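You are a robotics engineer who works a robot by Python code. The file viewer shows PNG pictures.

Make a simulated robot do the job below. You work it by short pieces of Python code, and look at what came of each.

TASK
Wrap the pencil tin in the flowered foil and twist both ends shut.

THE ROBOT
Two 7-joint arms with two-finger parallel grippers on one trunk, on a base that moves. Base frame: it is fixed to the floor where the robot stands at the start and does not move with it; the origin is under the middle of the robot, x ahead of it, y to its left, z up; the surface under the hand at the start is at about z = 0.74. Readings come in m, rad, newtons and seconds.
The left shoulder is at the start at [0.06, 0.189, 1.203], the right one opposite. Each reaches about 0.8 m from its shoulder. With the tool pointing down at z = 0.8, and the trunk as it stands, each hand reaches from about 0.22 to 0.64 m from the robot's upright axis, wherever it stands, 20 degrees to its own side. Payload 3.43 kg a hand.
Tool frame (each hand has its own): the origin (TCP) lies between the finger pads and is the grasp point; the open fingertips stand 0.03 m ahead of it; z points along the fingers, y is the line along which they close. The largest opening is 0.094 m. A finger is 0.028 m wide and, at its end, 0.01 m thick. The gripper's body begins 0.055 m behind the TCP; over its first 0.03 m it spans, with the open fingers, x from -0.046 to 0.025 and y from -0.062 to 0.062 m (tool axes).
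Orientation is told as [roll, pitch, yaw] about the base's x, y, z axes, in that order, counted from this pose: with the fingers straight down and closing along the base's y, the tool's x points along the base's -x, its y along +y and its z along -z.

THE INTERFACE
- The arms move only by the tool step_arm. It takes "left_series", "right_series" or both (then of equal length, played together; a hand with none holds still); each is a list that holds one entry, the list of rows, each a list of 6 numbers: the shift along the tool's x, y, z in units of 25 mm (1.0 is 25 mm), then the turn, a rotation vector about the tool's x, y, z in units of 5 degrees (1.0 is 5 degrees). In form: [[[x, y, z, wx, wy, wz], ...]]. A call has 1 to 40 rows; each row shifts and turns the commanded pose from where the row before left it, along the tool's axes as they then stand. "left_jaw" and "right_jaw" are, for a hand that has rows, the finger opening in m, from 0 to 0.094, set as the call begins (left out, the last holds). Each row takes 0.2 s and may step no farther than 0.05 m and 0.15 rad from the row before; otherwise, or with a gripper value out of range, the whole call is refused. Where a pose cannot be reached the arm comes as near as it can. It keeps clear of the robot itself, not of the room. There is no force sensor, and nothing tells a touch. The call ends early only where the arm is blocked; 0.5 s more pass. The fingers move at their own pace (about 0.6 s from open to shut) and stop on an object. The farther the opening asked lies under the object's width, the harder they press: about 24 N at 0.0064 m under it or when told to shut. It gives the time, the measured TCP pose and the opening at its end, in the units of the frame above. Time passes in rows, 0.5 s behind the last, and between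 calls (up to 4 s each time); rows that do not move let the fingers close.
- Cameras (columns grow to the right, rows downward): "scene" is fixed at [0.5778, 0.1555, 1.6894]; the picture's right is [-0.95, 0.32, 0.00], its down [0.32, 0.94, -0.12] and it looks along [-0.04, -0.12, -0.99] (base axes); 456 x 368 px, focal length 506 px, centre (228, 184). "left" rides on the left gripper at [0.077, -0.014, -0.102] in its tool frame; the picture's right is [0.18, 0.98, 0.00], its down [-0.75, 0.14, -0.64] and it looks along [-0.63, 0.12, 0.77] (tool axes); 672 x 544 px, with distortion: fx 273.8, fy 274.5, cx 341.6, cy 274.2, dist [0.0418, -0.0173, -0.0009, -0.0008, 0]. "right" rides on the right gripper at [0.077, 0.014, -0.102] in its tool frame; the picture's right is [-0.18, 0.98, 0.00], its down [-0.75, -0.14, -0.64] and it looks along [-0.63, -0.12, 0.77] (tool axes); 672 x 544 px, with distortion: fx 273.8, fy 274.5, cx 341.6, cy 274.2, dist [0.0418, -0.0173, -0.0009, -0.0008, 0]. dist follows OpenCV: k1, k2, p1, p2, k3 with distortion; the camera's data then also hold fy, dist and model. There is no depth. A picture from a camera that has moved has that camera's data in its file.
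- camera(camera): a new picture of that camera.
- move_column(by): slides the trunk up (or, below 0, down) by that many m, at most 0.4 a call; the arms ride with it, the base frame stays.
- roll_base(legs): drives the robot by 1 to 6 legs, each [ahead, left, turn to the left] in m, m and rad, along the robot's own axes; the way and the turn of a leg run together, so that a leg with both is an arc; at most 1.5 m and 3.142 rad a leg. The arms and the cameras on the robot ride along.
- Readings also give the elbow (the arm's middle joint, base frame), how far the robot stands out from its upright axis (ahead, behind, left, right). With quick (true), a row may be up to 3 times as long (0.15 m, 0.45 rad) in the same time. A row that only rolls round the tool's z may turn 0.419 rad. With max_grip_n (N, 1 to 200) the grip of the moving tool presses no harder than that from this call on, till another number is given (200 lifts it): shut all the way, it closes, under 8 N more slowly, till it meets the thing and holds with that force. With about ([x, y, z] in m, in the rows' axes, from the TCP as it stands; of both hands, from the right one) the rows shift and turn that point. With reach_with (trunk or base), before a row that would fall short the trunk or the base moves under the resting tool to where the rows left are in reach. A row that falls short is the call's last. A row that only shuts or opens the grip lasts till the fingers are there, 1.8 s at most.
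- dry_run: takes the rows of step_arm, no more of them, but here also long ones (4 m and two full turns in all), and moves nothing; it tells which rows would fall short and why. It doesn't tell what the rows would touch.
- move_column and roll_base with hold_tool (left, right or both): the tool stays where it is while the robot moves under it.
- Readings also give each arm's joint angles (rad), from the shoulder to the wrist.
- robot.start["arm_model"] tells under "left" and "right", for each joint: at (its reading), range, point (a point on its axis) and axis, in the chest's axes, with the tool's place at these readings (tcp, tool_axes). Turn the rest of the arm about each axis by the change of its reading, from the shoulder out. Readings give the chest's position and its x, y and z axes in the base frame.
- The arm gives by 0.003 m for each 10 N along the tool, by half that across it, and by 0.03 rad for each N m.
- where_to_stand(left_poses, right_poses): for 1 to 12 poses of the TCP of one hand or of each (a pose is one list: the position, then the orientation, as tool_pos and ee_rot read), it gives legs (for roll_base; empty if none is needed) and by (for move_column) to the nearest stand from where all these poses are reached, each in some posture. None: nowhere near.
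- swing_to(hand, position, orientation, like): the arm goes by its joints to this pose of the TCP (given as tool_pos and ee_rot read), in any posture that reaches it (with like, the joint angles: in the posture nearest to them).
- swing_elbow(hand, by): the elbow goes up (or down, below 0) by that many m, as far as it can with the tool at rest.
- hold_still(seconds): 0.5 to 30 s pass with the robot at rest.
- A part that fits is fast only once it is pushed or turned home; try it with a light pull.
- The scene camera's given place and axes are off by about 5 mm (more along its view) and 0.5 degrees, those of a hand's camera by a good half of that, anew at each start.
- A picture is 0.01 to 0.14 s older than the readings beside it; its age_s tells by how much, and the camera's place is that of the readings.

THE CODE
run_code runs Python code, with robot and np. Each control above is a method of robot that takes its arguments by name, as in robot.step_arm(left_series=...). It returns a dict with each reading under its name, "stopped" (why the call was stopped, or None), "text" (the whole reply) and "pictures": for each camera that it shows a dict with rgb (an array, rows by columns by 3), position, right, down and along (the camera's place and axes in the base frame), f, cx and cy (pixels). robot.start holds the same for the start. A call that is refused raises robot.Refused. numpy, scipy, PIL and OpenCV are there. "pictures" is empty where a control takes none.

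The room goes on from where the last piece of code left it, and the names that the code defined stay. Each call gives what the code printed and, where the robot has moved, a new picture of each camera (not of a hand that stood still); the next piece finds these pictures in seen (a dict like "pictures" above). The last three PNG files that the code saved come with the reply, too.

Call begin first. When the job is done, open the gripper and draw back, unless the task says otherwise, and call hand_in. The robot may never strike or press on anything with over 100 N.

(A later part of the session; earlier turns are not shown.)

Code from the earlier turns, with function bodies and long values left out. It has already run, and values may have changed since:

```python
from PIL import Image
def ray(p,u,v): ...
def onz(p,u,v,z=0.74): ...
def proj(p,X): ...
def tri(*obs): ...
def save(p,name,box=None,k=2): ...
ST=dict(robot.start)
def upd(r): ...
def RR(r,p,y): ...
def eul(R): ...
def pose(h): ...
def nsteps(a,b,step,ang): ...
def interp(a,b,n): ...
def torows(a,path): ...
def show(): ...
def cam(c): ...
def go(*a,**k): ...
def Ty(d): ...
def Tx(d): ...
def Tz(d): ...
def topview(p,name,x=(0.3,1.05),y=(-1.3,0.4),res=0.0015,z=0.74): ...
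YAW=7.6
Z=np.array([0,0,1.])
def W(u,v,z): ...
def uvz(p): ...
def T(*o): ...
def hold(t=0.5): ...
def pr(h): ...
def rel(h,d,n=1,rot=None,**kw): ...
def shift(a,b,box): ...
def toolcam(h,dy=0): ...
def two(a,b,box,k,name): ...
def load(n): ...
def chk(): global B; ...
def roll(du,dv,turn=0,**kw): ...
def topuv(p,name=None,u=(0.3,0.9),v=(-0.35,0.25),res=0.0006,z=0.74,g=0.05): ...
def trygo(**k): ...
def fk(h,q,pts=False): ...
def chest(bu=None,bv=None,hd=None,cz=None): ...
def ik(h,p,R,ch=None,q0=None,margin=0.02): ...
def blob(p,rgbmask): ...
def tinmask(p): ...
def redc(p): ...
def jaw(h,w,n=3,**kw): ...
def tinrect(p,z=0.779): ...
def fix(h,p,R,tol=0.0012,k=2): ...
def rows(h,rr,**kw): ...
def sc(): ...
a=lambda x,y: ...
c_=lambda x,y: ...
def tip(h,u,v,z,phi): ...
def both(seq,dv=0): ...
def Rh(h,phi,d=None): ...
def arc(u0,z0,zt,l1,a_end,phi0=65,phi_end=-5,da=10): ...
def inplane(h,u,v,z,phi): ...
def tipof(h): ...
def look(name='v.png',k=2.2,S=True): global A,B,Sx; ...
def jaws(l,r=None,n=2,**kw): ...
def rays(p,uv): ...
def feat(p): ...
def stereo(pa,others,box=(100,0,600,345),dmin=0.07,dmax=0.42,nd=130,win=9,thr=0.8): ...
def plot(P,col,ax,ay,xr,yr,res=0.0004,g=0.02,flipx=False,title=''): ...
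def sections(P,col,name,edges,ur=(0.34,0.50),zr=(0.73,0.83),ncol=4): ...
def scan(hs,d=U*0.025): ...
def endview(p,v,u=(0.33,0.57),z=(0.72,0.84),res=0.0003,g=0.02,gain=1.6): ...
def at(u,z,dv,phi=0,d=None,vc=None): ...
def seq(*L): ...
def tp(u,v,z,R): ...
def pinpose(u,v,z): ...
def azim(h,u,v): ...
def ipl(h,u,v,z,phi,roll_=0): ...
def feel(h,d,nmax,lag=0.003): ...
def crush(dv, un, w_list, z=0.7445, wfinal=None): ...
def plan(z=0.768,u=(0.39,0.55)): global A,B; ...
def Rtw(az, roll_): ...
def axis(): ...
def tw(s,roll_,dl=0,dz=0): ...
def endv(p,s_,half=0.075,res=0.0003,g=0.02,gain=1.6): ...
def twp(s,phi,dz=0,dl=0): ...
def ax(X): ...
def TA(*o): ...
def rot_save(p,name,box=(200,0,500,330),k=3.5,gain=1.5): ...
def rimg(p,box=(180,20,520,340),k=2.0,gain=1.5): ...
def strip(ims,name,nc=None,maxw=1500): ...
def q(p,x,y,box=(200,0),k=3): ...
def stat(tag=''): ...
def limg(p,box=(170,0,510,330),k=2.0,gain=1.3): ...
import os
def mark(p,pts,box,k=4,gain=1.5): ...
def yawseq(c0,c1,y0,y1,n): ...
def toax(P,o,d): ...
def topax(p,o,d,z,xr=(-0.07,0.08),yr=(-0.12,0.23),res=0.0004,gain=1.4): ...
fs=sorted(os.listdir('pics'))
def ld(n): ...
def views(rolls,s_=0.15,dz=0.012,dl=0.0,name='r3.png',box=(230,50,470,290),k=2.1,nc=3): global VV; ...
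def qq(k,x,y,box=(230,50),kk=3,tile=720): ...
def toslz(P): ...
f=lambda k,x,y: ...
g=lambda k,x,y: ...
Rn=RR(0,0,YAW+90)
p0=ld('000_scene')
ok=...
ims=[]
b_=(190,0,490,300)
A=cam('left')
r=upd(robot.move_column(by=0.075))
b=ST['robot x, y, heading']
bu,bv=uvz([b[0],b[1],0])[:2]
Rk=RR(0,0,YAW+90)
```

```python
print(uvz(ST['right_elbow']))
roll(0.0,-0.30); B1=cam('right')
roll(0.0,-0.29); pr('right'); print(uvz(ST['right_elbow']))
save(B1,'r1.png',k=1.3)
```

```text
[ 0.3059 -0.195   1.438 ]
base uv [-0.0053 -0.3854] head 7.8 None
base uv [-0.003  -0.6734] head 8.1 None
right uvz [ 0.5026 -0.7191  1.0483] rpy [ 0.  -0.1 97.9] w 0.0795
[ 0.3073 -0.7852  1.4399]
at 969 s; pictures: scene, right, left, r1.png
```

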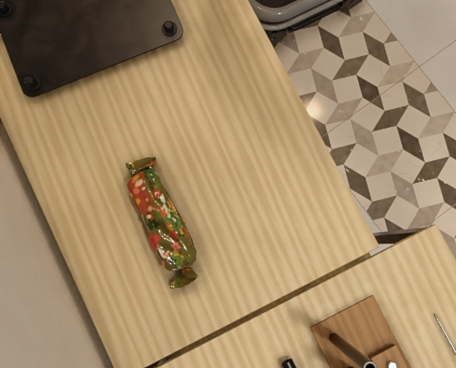

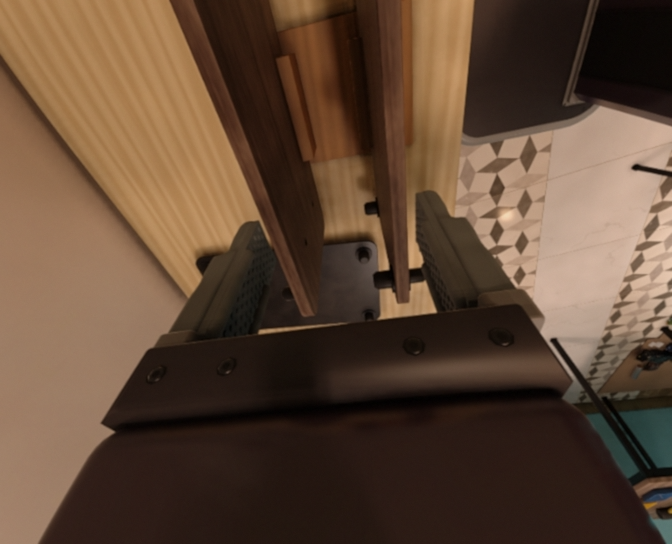

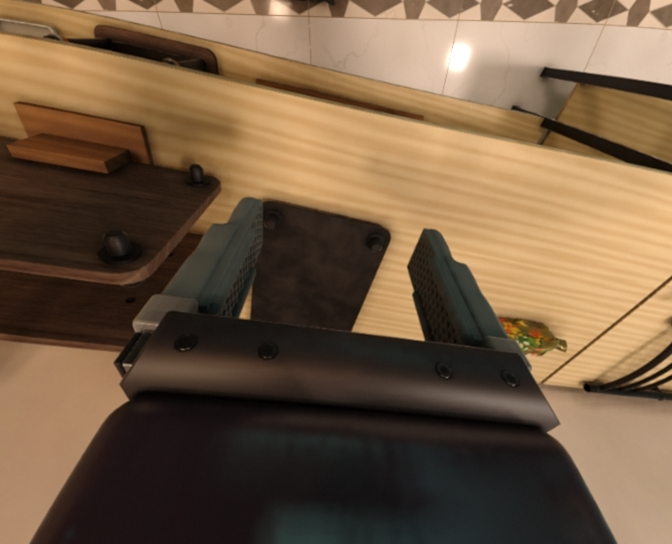

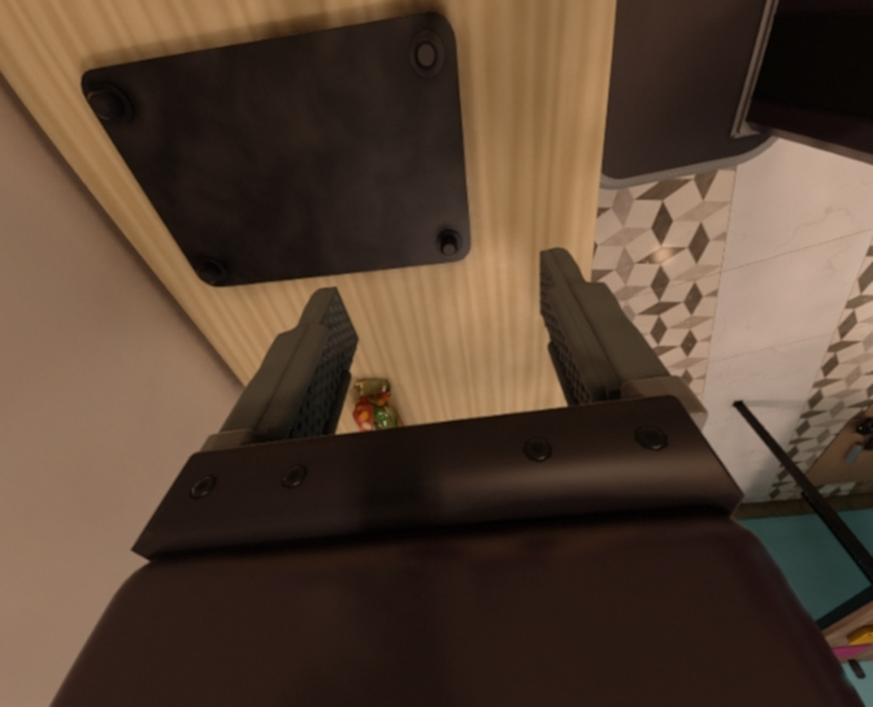

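```python
go(right=(W(0.511,-0.741,1.013),Rk),rj=0.05,step=0.012); fix('right',W(0.511,-0.741,1.013),Rk); pr('right')
B=cam('right')
im1=topuv(B,None,u=(0.42,0.61),v=(-0.87,-0.55),res=0.0004,z=0.947,g=0.02)
cands=[f for f in fs if f.endswith('right.png') and 76<=int(f[:3])<=125]
for f in cands:
    p=ld(f[:-4]); print(f,uvz(p['position']).round(3))
Image.fromarray(im1).save('t.png')
```

```text
off right [-0.0034 -0.0025  0.0012] 0.3
right uvz [ 0.5112 -0.7409  1.0127] rpy [ 0.2  0.1 97.3] w 0.0496
077_right.png [ 0.498 -0.139  1.056]
078_right.png [ 0.498 -0.139  1.056]
079_right.png [ 0.499 -0.139  1.057]
083_right.png [ 0.499 -0.138  1.067]
086_right.png [ 0.499 -0.138  1.066]
087_right.png [ 0.499 -0.138  1.066]
089_right.png [ 0.499 -0.138  1.066]
092_right.png [ 0.5   -0.139  1.072]
094_right.png [ 0.5   -0.139  1.072]
096_right.png [ 0.5   -0.139  1.118]
098_right.png [ 0.499 -0.261  1.118]
099_right.png [ 0.5   -0.264  1.114]
101_right.png [ 0.498 -0.544  1.114]
103_right.png [ 0.499 -0.818  1.109]
104_right.png [ 0.5   -0.818  1.107]
108_right.png [ 0.498 -0.817  1.059]
113_right.png [ 0.496 -0.818  1.136]
117_right.png [ 0.458 -0.179  1.141]
121_right.png [ 0.458 -0.18   1.14 ]
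at 971 s; pictures: scene, right, t.png
```

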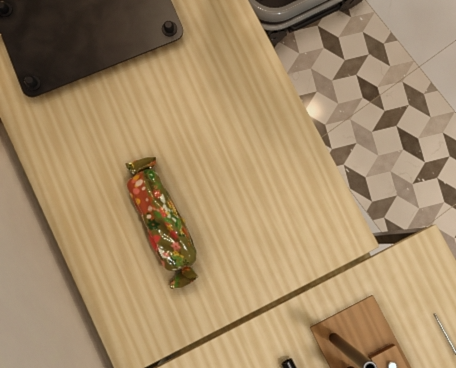

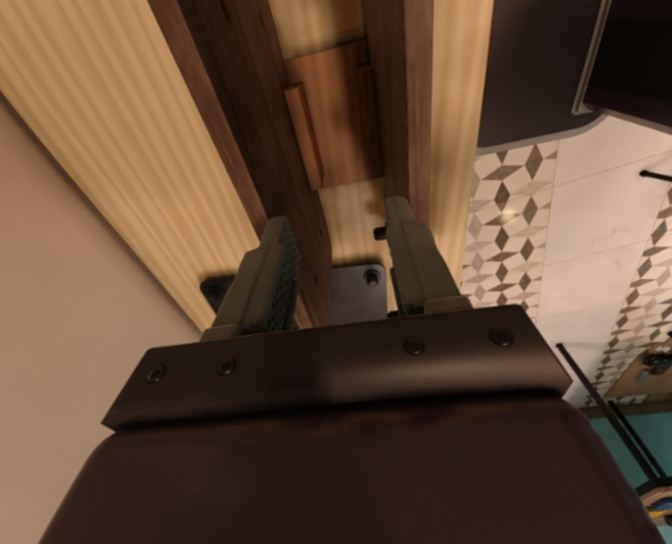

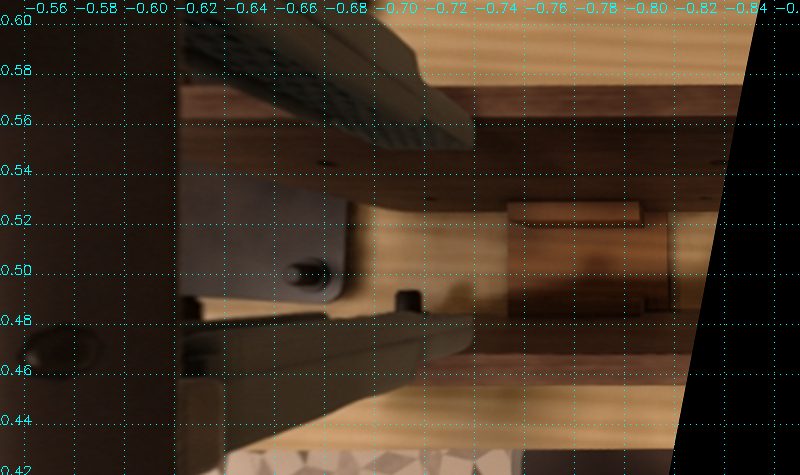

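```python
p113=ld('113_right'); p108=ld('108_right'); p077=ld('077_right')
ims=[Image.fromarray(topuv(p,None,u=(0.44,0.59),v=(-0.85,-0.62),res=0.0004,z=zz,g=0.02)) for zz in (0.947,0.75) for p in (p113,B)]
strip(ims,'t.png',nc=2)
print(uvz(p113['position']),uvz(B['position']))
```

```text
[ 0.4964 -0.8176  1.1355] [ 0.4971 -0.8194  1.1143]
at 971 s; pictures: t.png
```

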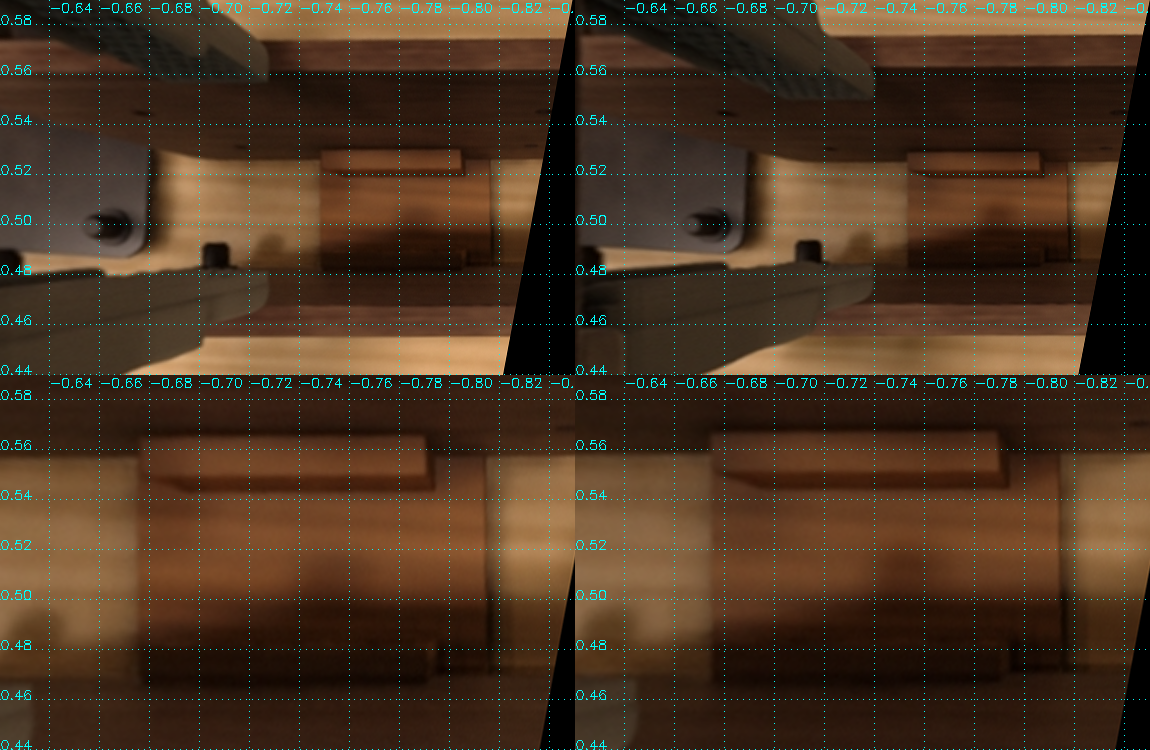

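```python
Pk=W(0.5122,-0.7402,0.956)
go(right=(Pk+Z*0.025,Rk),step=0.008); go(right=(Pk,Rk),step=0.008); fix('right',Pk,Rk); pr('right')
ims=[rimg(cam('right'),box=(120,0,560,330),k=1.7,gain=1.5)]
for w in (0.064,0.070,0.075,0.082,0.094):
    print(w,jaw('right',w,3)); pr('right')
ims.append(rimg(cam('right'),box=(120,0,560,330),k=1.7,gain=1.5)); strip(ims,'r3.png')
K0=cam('right')
```

```text
off right [ 0.0024 -0.0029  0.0003] 0.3
right uvz [ 0.5121 -0.7408  0.955 ] rpy [ 0.2  0.1 97.5] w 0.0496
0.064 0.0637
right uvz [ 0.512  -0.7408  0.955 ] rpy [ 0.3  0.1 97.9] w 0.0637
0.07 0.0674
right uvz [ 0.5126 -0.741   0.9551] rpy [-0.1  0.2 97.9] w 0.0674
0.075 0.0693
right uvz [ 0.5125 -0.741   0.9551] rpy [-0.1  0.2 97.9] w 0.0693
0.082 0.0717
right uvz [ 0.5125 -0.7409  0.9552] rpy [-0.1  0.2 97.9] w 0.0717
0.094 0.0717
right uvz [ 0.5124 -0.7409  0.9552] rpy [-0.1  0.2 97.9] w 0.0717
at 995 s; pictures: scene, right, r3.png
```

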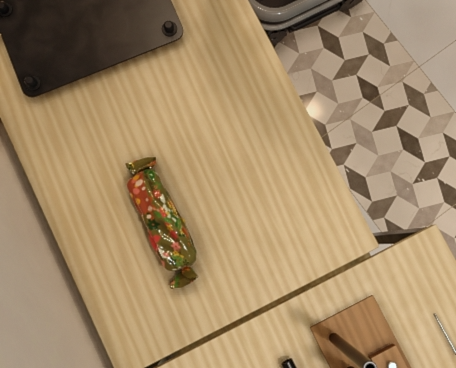

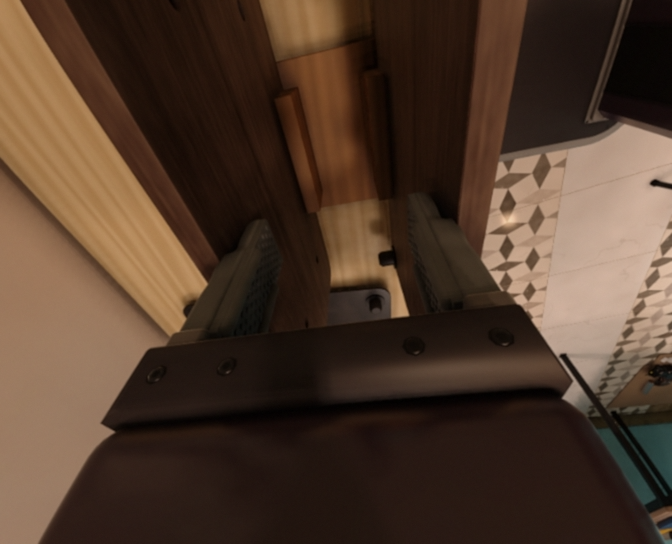

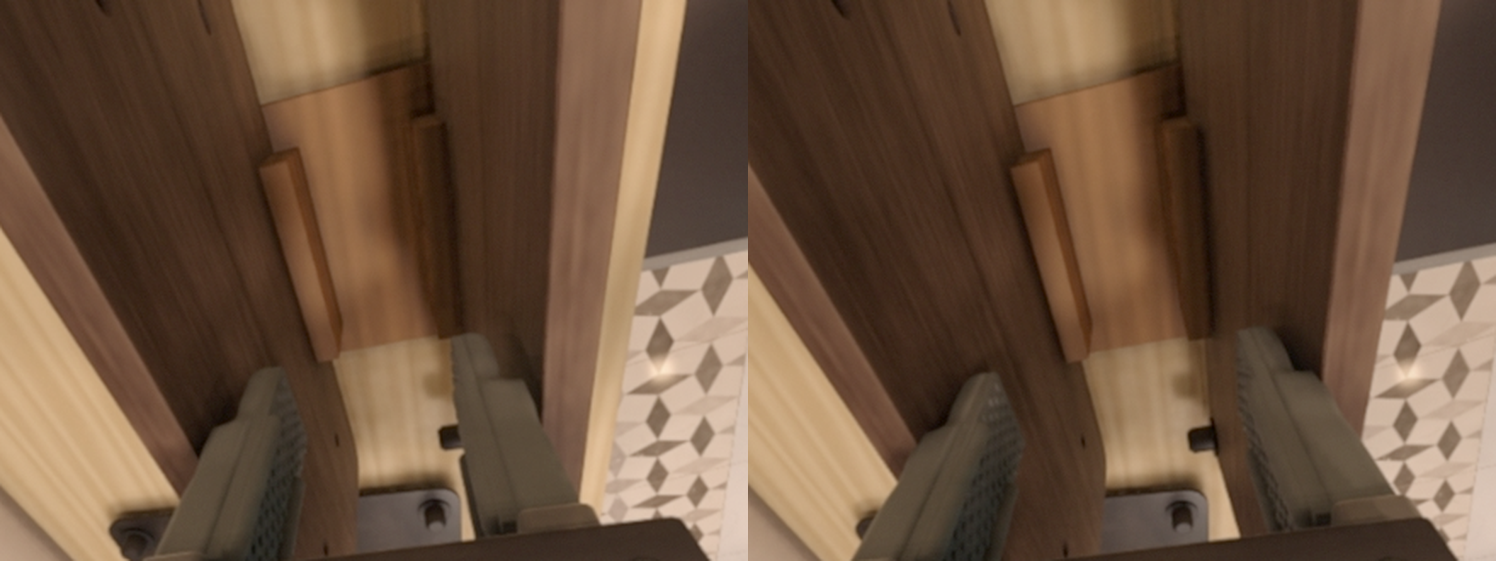

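```python
def rk(): return rimg(cam('right'),box=(200,0,480,330),k=1.7,gain=1.5)
def lk(): return rimg(cam('left'),box=(0,60,280,390),k=1.7,gain=1.3)
ims=[rk()]; iml=[lk()]
rel('right',Z*0.009,n=3); pr('right'); ims.append(rk()); iml.append(lk())
rel('right',Z*0.009,n=3); pr('right'); ims.append(rk()); iml.append(lk())
strip(ims+iml,'r3.png',nc=3)
```

```text
right uvz [ 0.5124 -0.74    0.9581] rpy [ 0.   0.2 97.9] w 0.0717
right uvz [ 0.5126 -0.7407  0.9663] rpy [ 0.   0.2 97.9] w 0.0717
at 999 s; pictures: scene, right, r3.png
```

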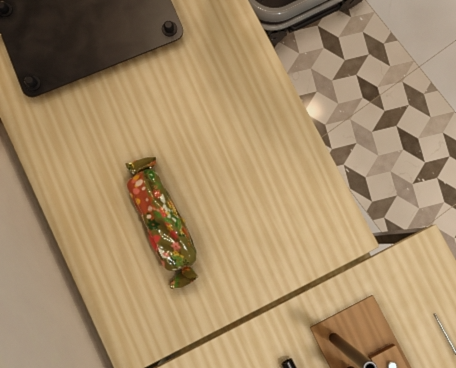

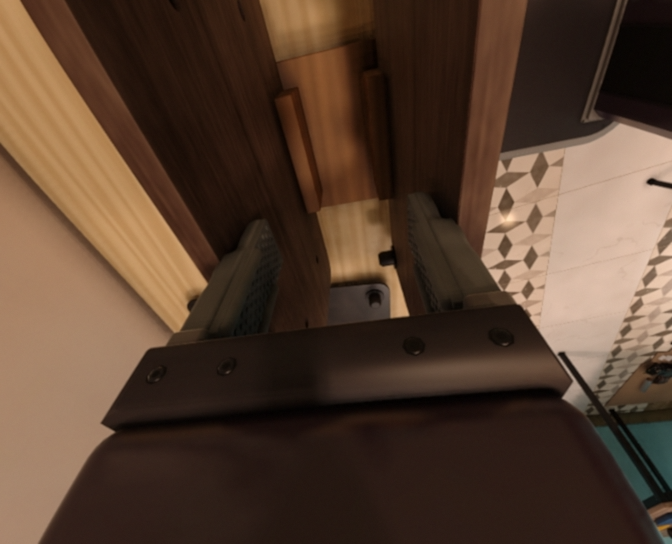

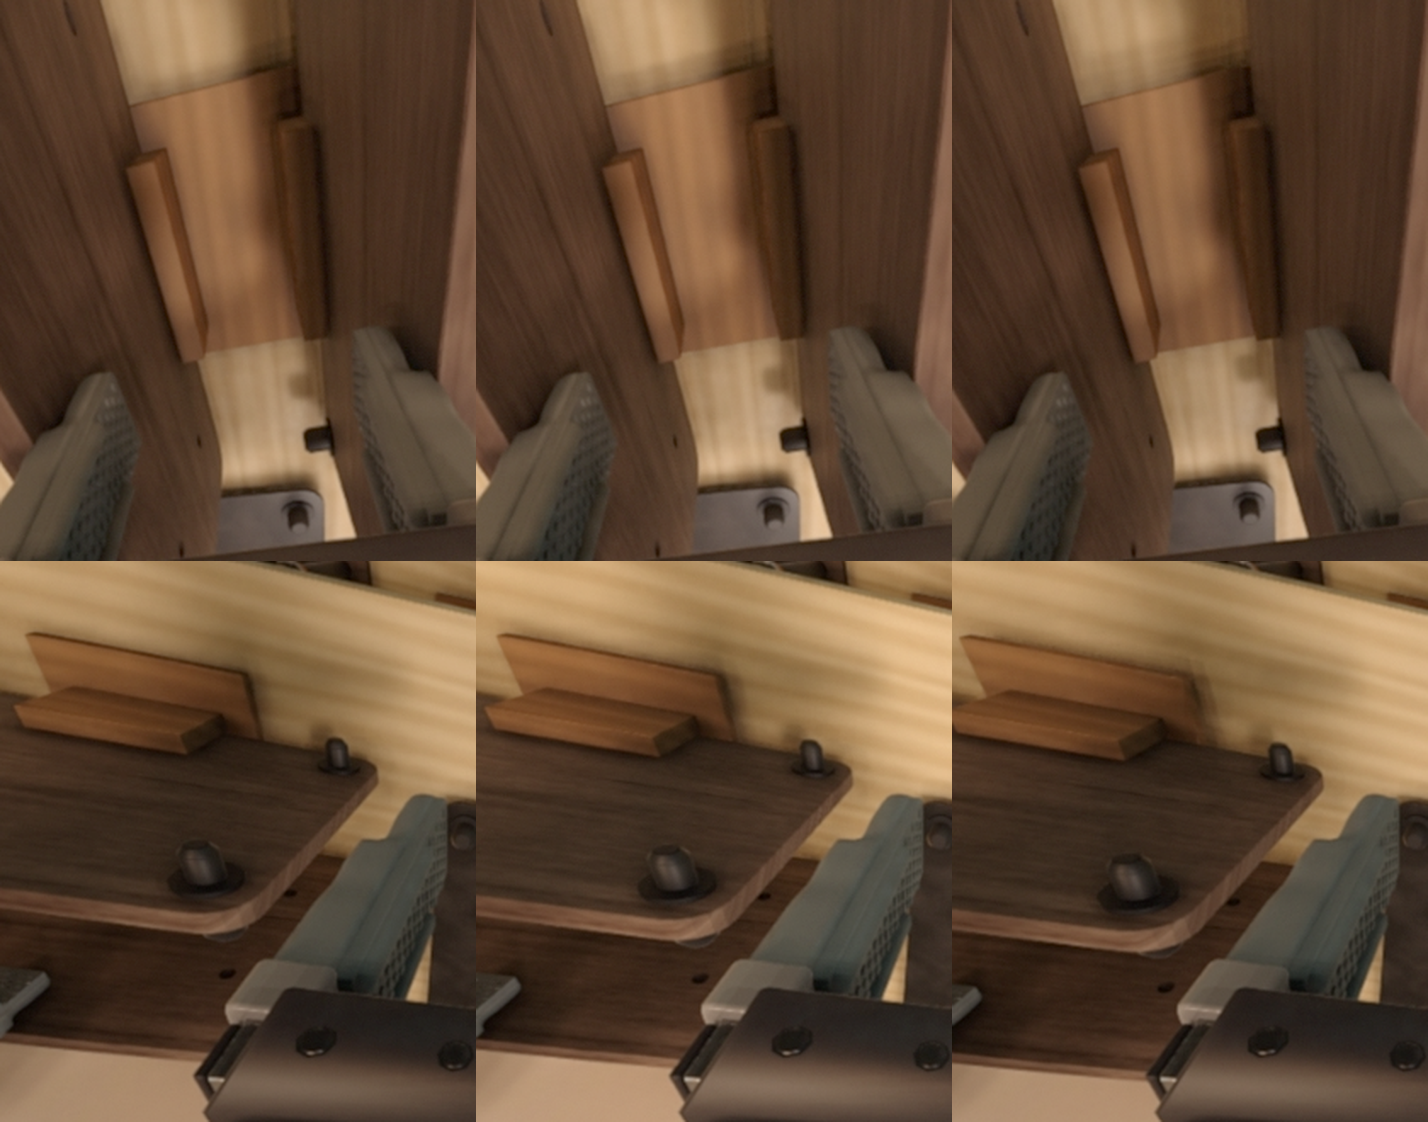

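```python
r=upd(robot.move_column(by=0.054)); pr('right'); ims=[rk()]; iml=[lk()]
roll(0.0,0.10); pr('right'); ims.append(rk()); iml.append(lk())
strip(ims+iml,'r3.png',nc=2)
```

```text
right uvz [ 0.5126 -0.7416  1.0211] rpy [ 0.   0.2 97.9] w 0.0718
base uv [-0.0005 -0.5768] head 8.0 None
right uvz [ 0.5122 -0.6416  1.0213] rpy [ 0.1  0.5 97.9] w 0.0718
at 1005 s; pictures: scene, right, left, r3.png
```

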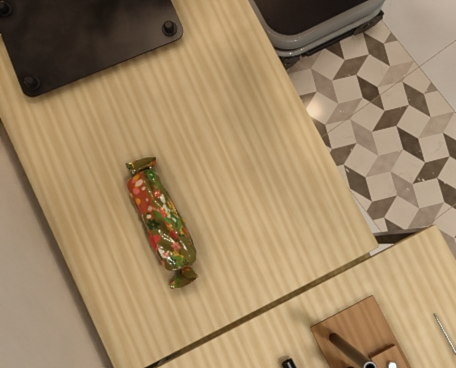

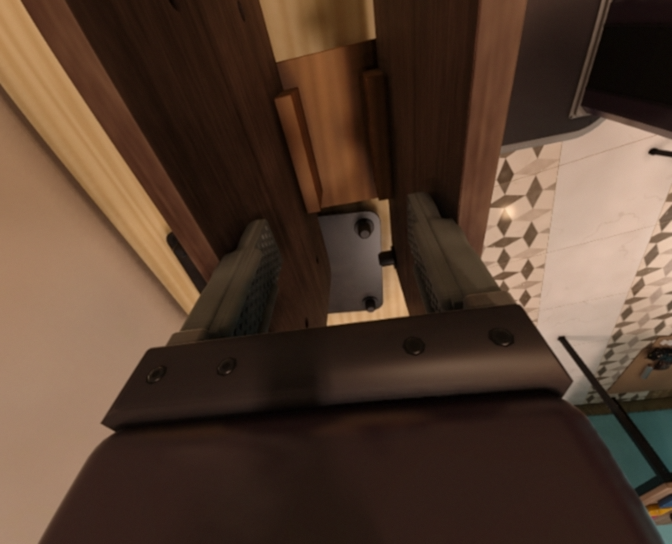

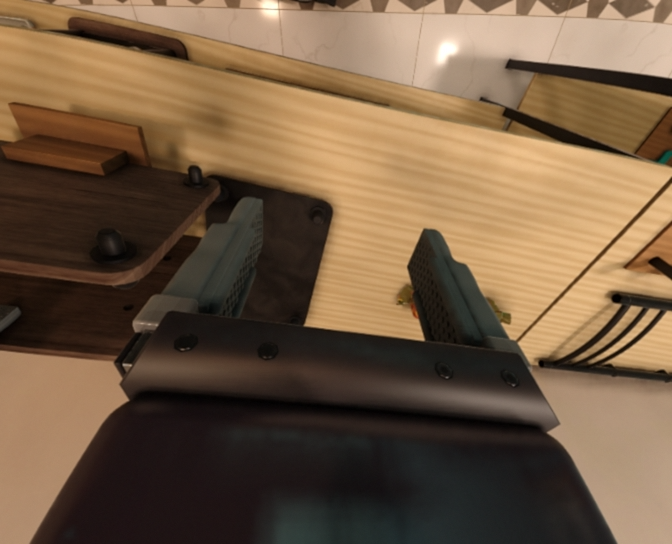

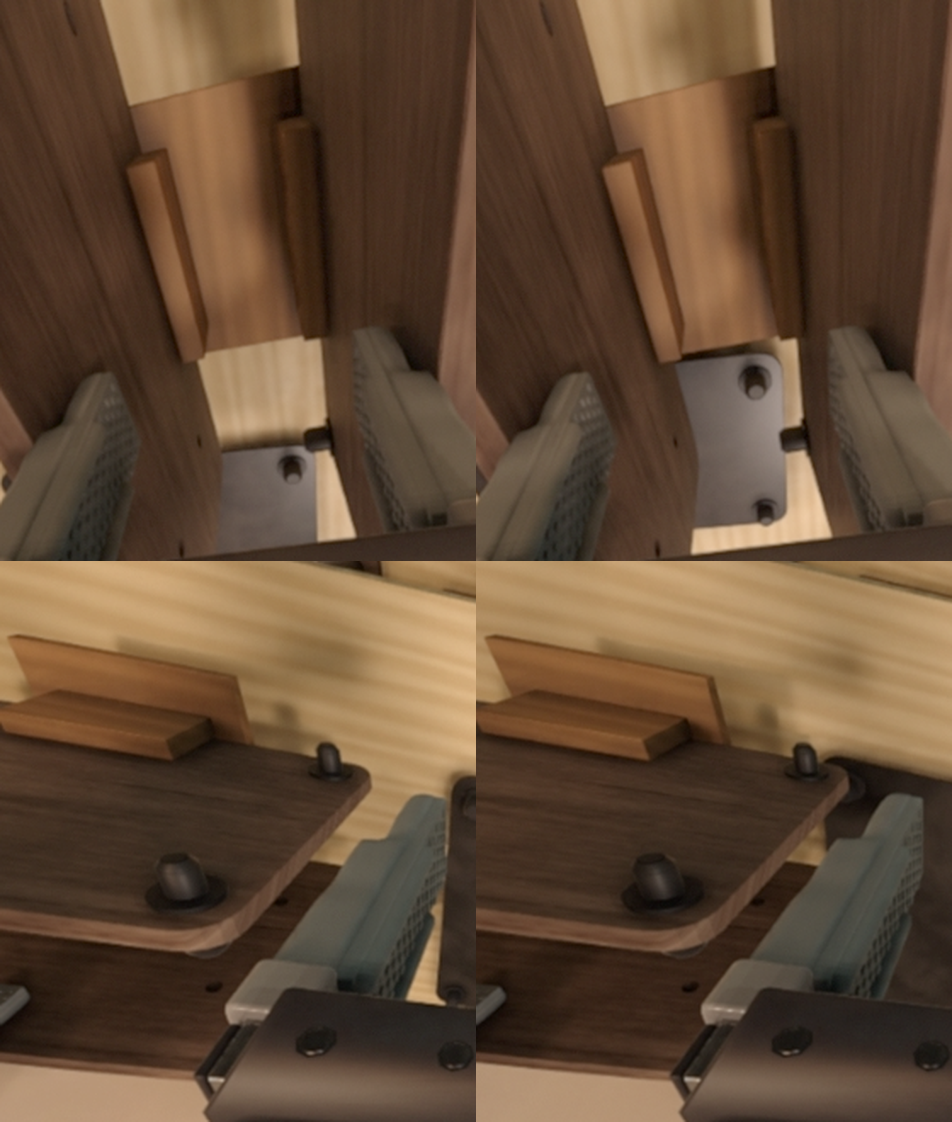

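```python
ims=[]; iml=[]
roll(0.0,0.26); pr('right'); ims.append(rk()); iml.append(lk())
if pose('right')[0][2]>1.008 and ST['right_gripper_width']<0.074:
    roll(0.0,0.265); pr('right'); ims.append(rk()); iml.append(lk())
strip(ims+iml,'r3.png',nc=2)
```

```text
base uv [-0.0059 -0.3118] head 7.7 None
right uvz [ 0.5112 -0.3827  1.0155] rpy [ 0.1  0.3 97.6] w 0.0719
base uv [-0.0055 -0.0496] head 7.8 None
right uvz [ 0.5097 -0.1195  1.0114] rpy [ 0.1  0.3 97.7] w 0.072
at 1023 s; pictures: scene, right, left, r3.png
```

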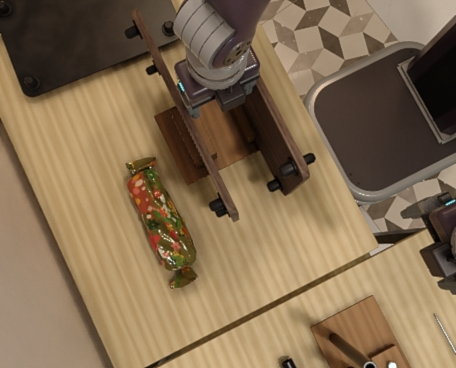

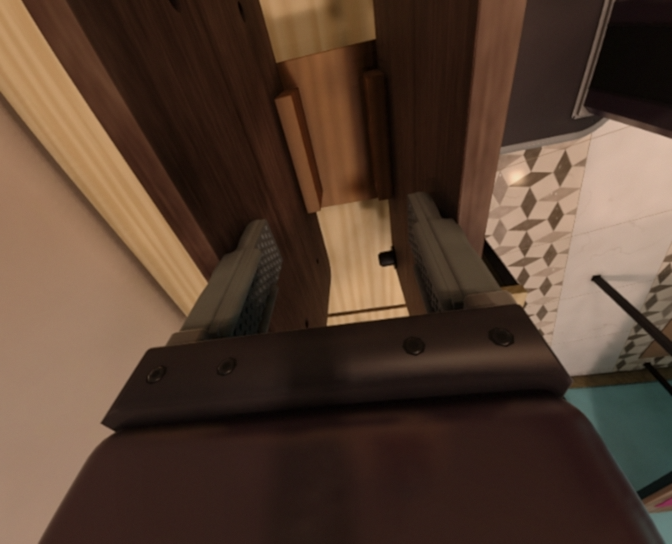

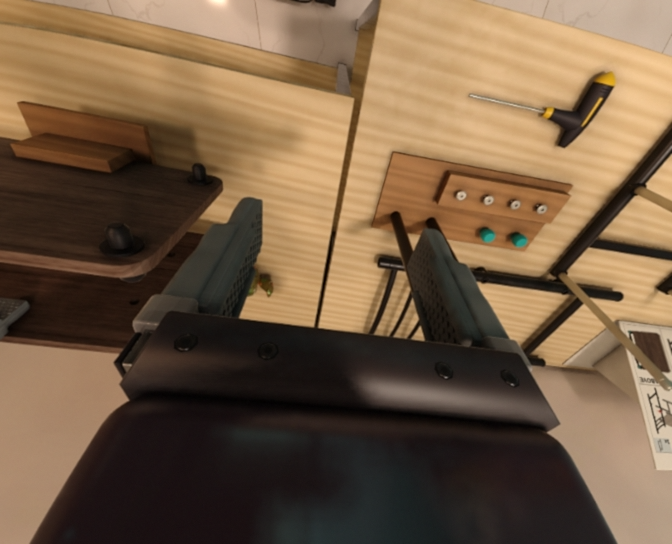

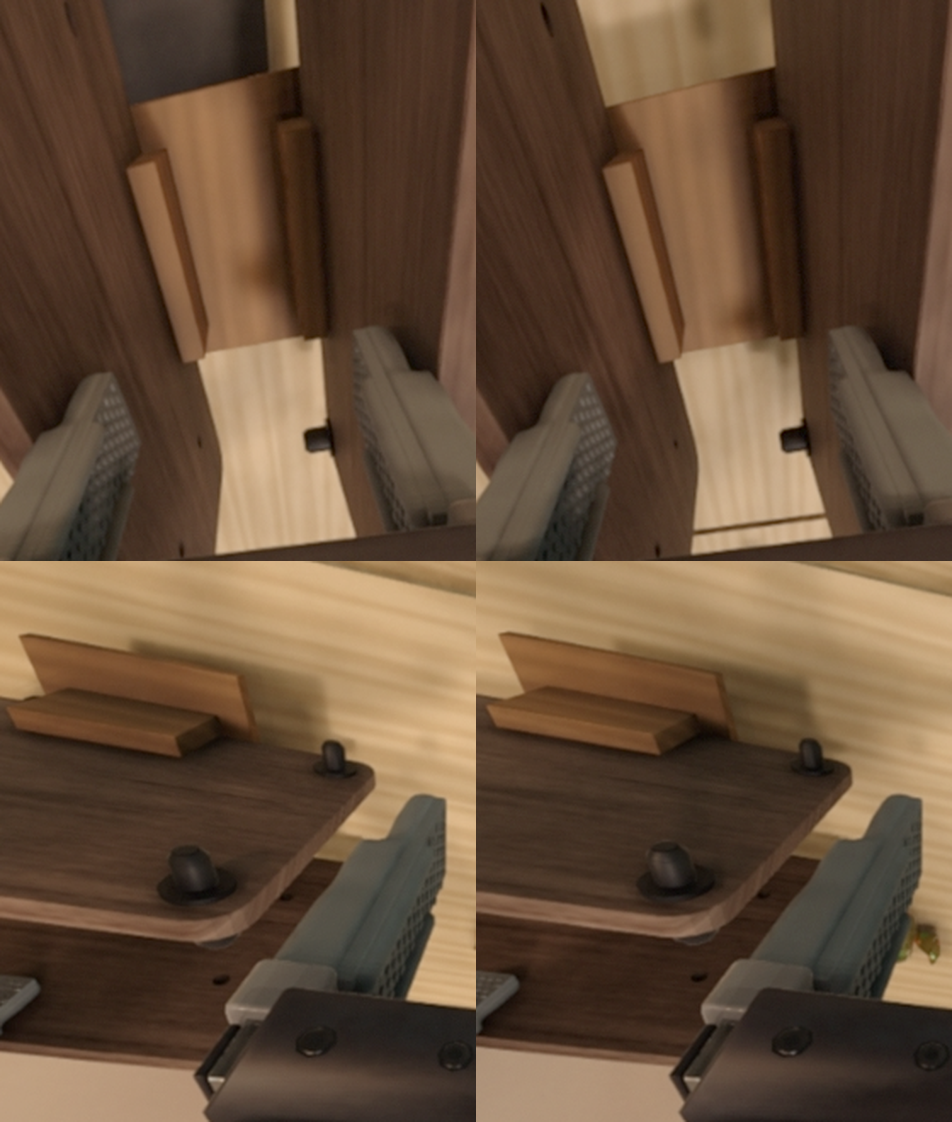

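```python
p=pose('right')[0]; tgt=W(0.5118,-0.0617,0.985)
rel('right',tgt-p,n=14); pr('right')
p=pose('right')[0]; tgt=W(0.5118,-0.0617,0.968)
rel('right',tgt-p,n=5); pr('right')
feel('right',-Z*0.003,7,lag=0.0035); pr('right')
ims=[rk()]; iml=[lk()]; strip(ims+iml,'r3.png',nc=2)
```

```text
right uvz [ 0.5204 -0.0638  0.9815] rpy [ 0.2  0.3 97.7] w 0.072
right uvz [ 0.5123 -0.0613  0.9651] rpy [ 0.1  0.3 97.7] w 0.072
-0.9642 0.0021
-0.9597 0.0006
-0.9573 0.0012
-0.9559 0.0028
-0.9559 0.0058
right uvz [ 0.5114 -0.0594  0.9559] rpy [ 0.   0.4 97.7] w 0.0722
at 1033 s; pictures: scene, right, r3.png
```

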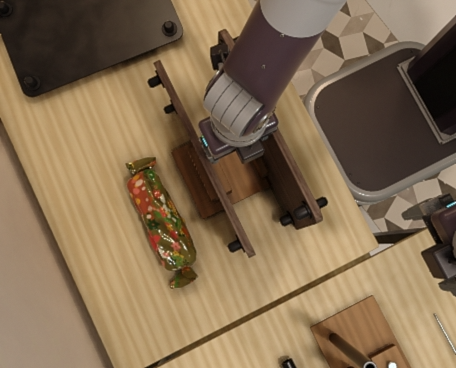

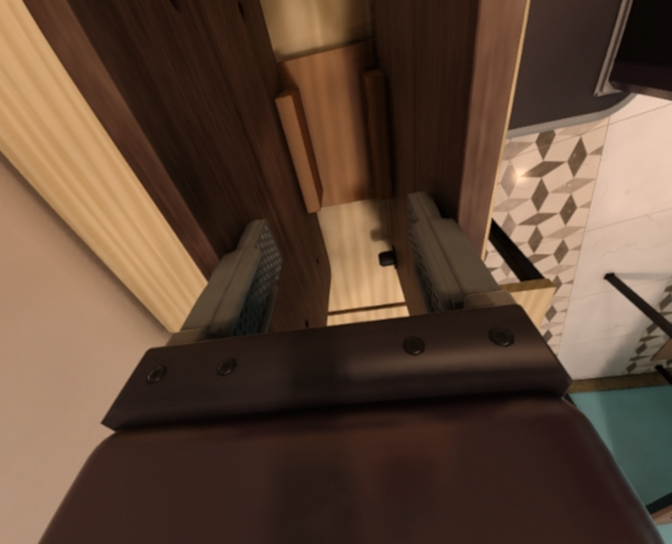

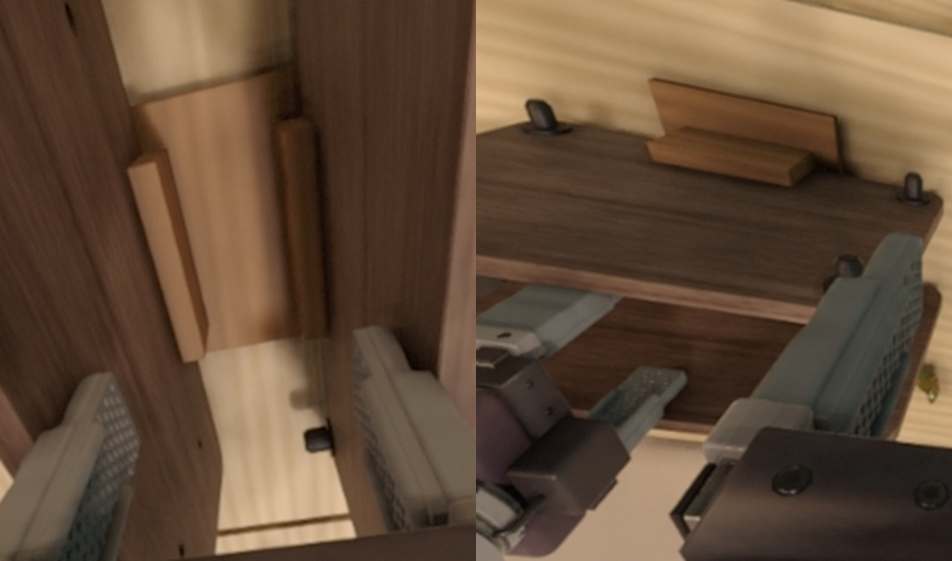

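```python
for w in (0.072,0.066,0.05):
    print(jaw('right',w,3))
pr('right')
p=pose('right')[0]
go(right=(np.array([p[0],p[1],1.06]),Rk),step=0.012); pr('right')
trygo(right=(W(0.36,-0.28,1.10),RR(0,0,YAW+20)),step=0.02,ang=0.1); jaw('right',0.094,2)
pr('right'); pr('left')
S=sc()
strip([Image.fromarray(topuv(p0,None,u=(0.33,0.85),v=(-0.35,0.2),res=0.00075,z=0.75)),Image.fromarray(topuv(S,None,u=(0.33,0.85),v=(-0.35,0.2),res=0.00075,z=0.75))],'t.png')
```

```text
0.0684
0.0675
0.0497
right uvz [ 0.5108 -0.0624  0.9563] rpy [ 0.2  0.3 97.8] w 0.0497
right uvz [ 0.5102 -0.0606  1.0603] rpy [-0.3 -0.2 97.7] w 0.0497
every row is in reach
  off right [-0.0312  0.0181 -0.0003] 0.2
right uvz [ 0.3337 -0.257   1.1013] rpy [ 0.1  0.1 27.4] w 0.0941
left uvz [0.3648 0.1849 1.0799] rpy [0.  0.2 7.5] w 0.0849
at 1045 s; pictures: scene, right, t.png
```

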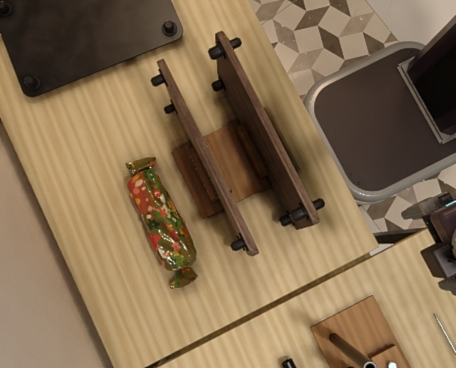

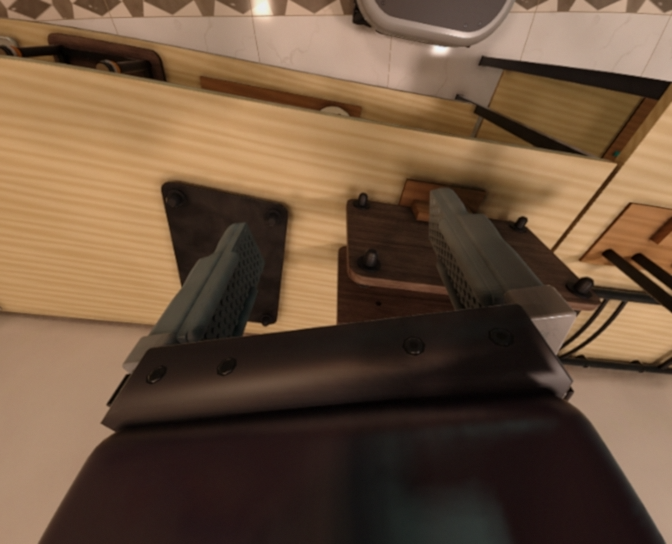

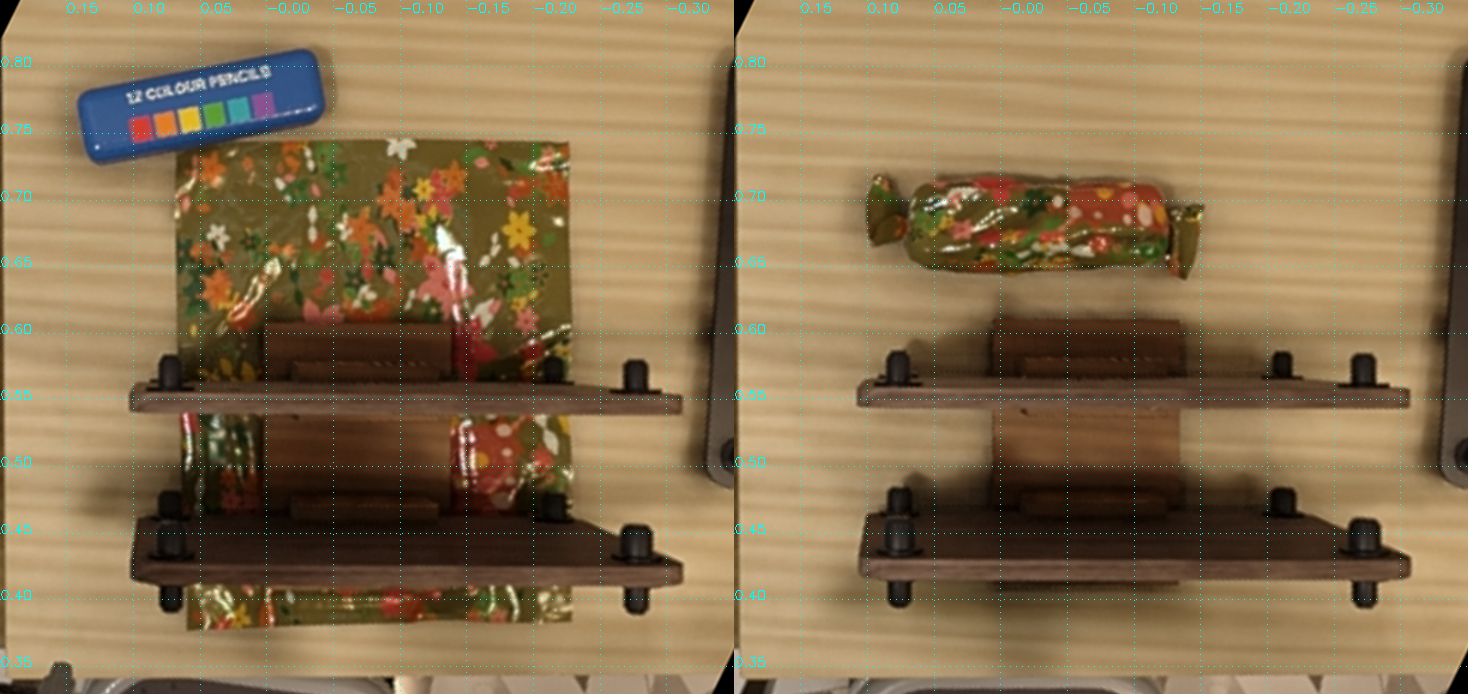

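```python
jaw('left',0.094,2); hold(8)
S=sc()
fs=sorted(os.listdir('pics')); sf=sorted([f for f in fs if f.endswith('scene.png')],key=lambda f:int(f.split('_')[0]))
old=ld(sf[-12][:-4]); print(sf[-12],old.get('age_s'))
a=Image.fromarray(old['rgb']).crop((100,140,230,305)).resize((650,825),Image.LANCZOS); b=Image.fromarray(S['rgb']).crop((100,140,230,305)).resize((650,825),Image.LANCZOS)
strip([a,b],'s2.png')
strip([Image.fromarray(p0['rgb']).resize((730,589),Image.LANCZOS),Image.fromarray(S['rgb']).resize((730,589),Image.LANCZOS)],'s3.png')
pr('left'); pr('right')
```

```text
1170_scene.png 0.031
left uvz [0.3645 0.1845 1.0801] rpy [0.  0.3 7.5] w 0.0939
right uvz [ 0.3338 -0.2571  1.1014] rpy [ 0.1  0.1 27.3] w 0.0941
at 1053 s; pictures: scene, left, s2.png, s3.png
```

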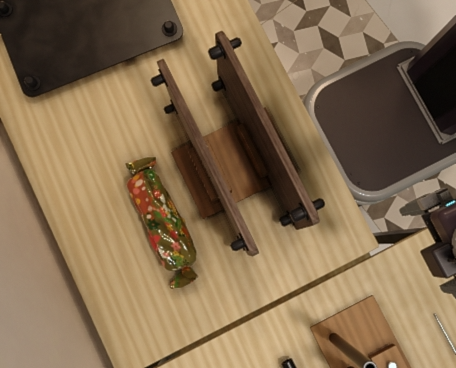

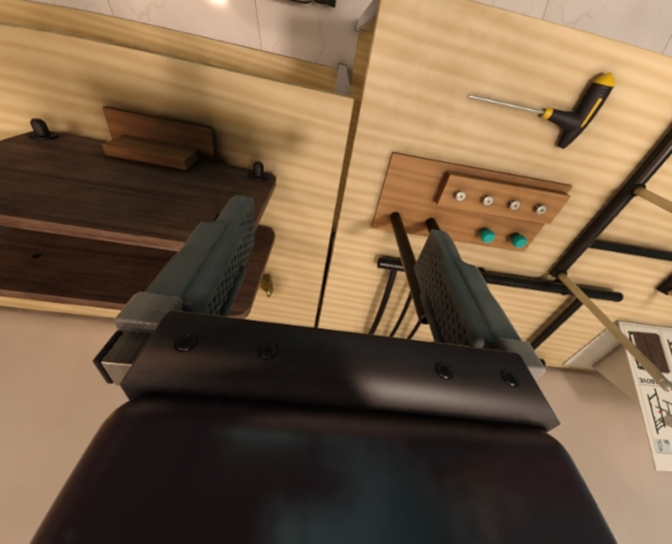

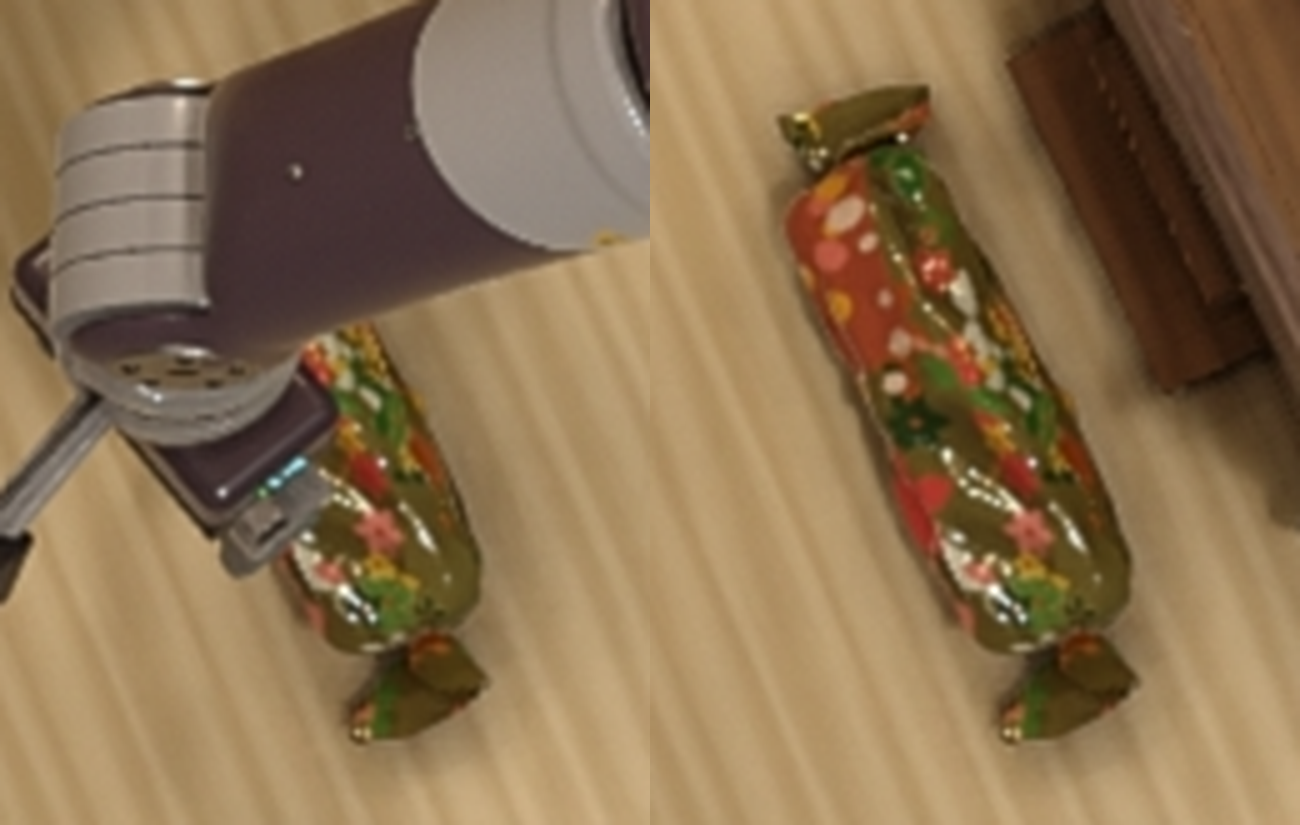

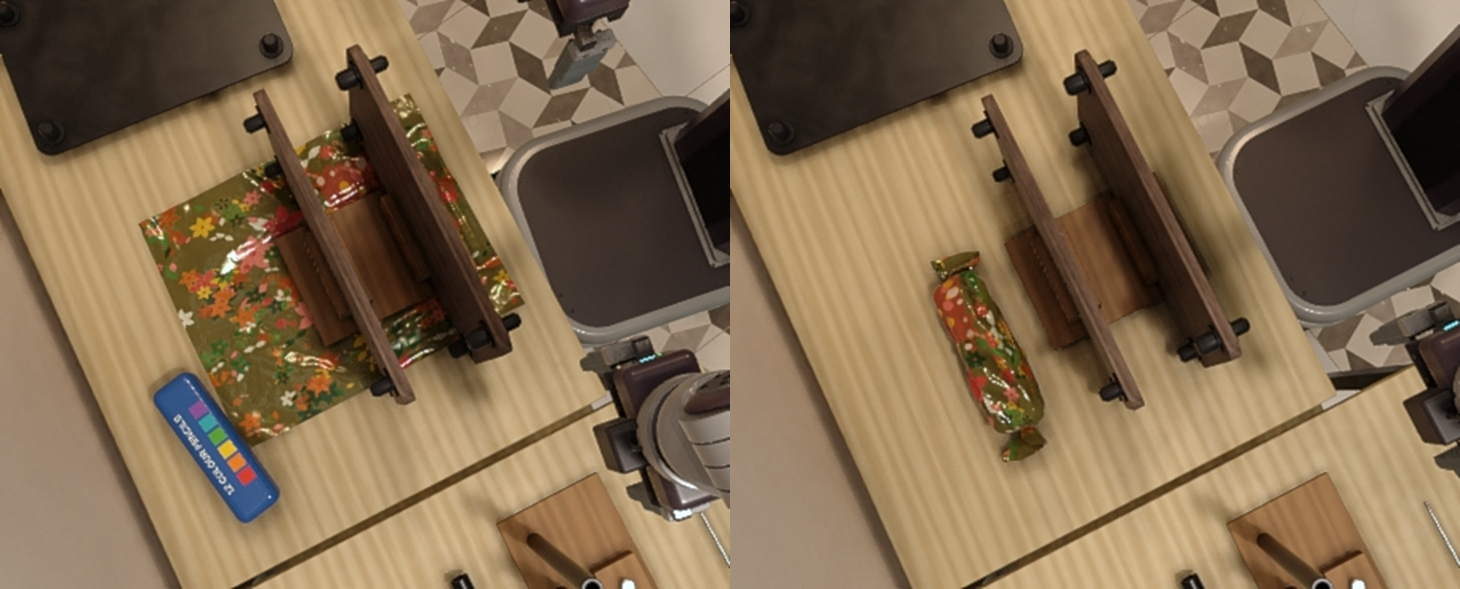

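Request:
hand_in()

```text
Handed in.
```

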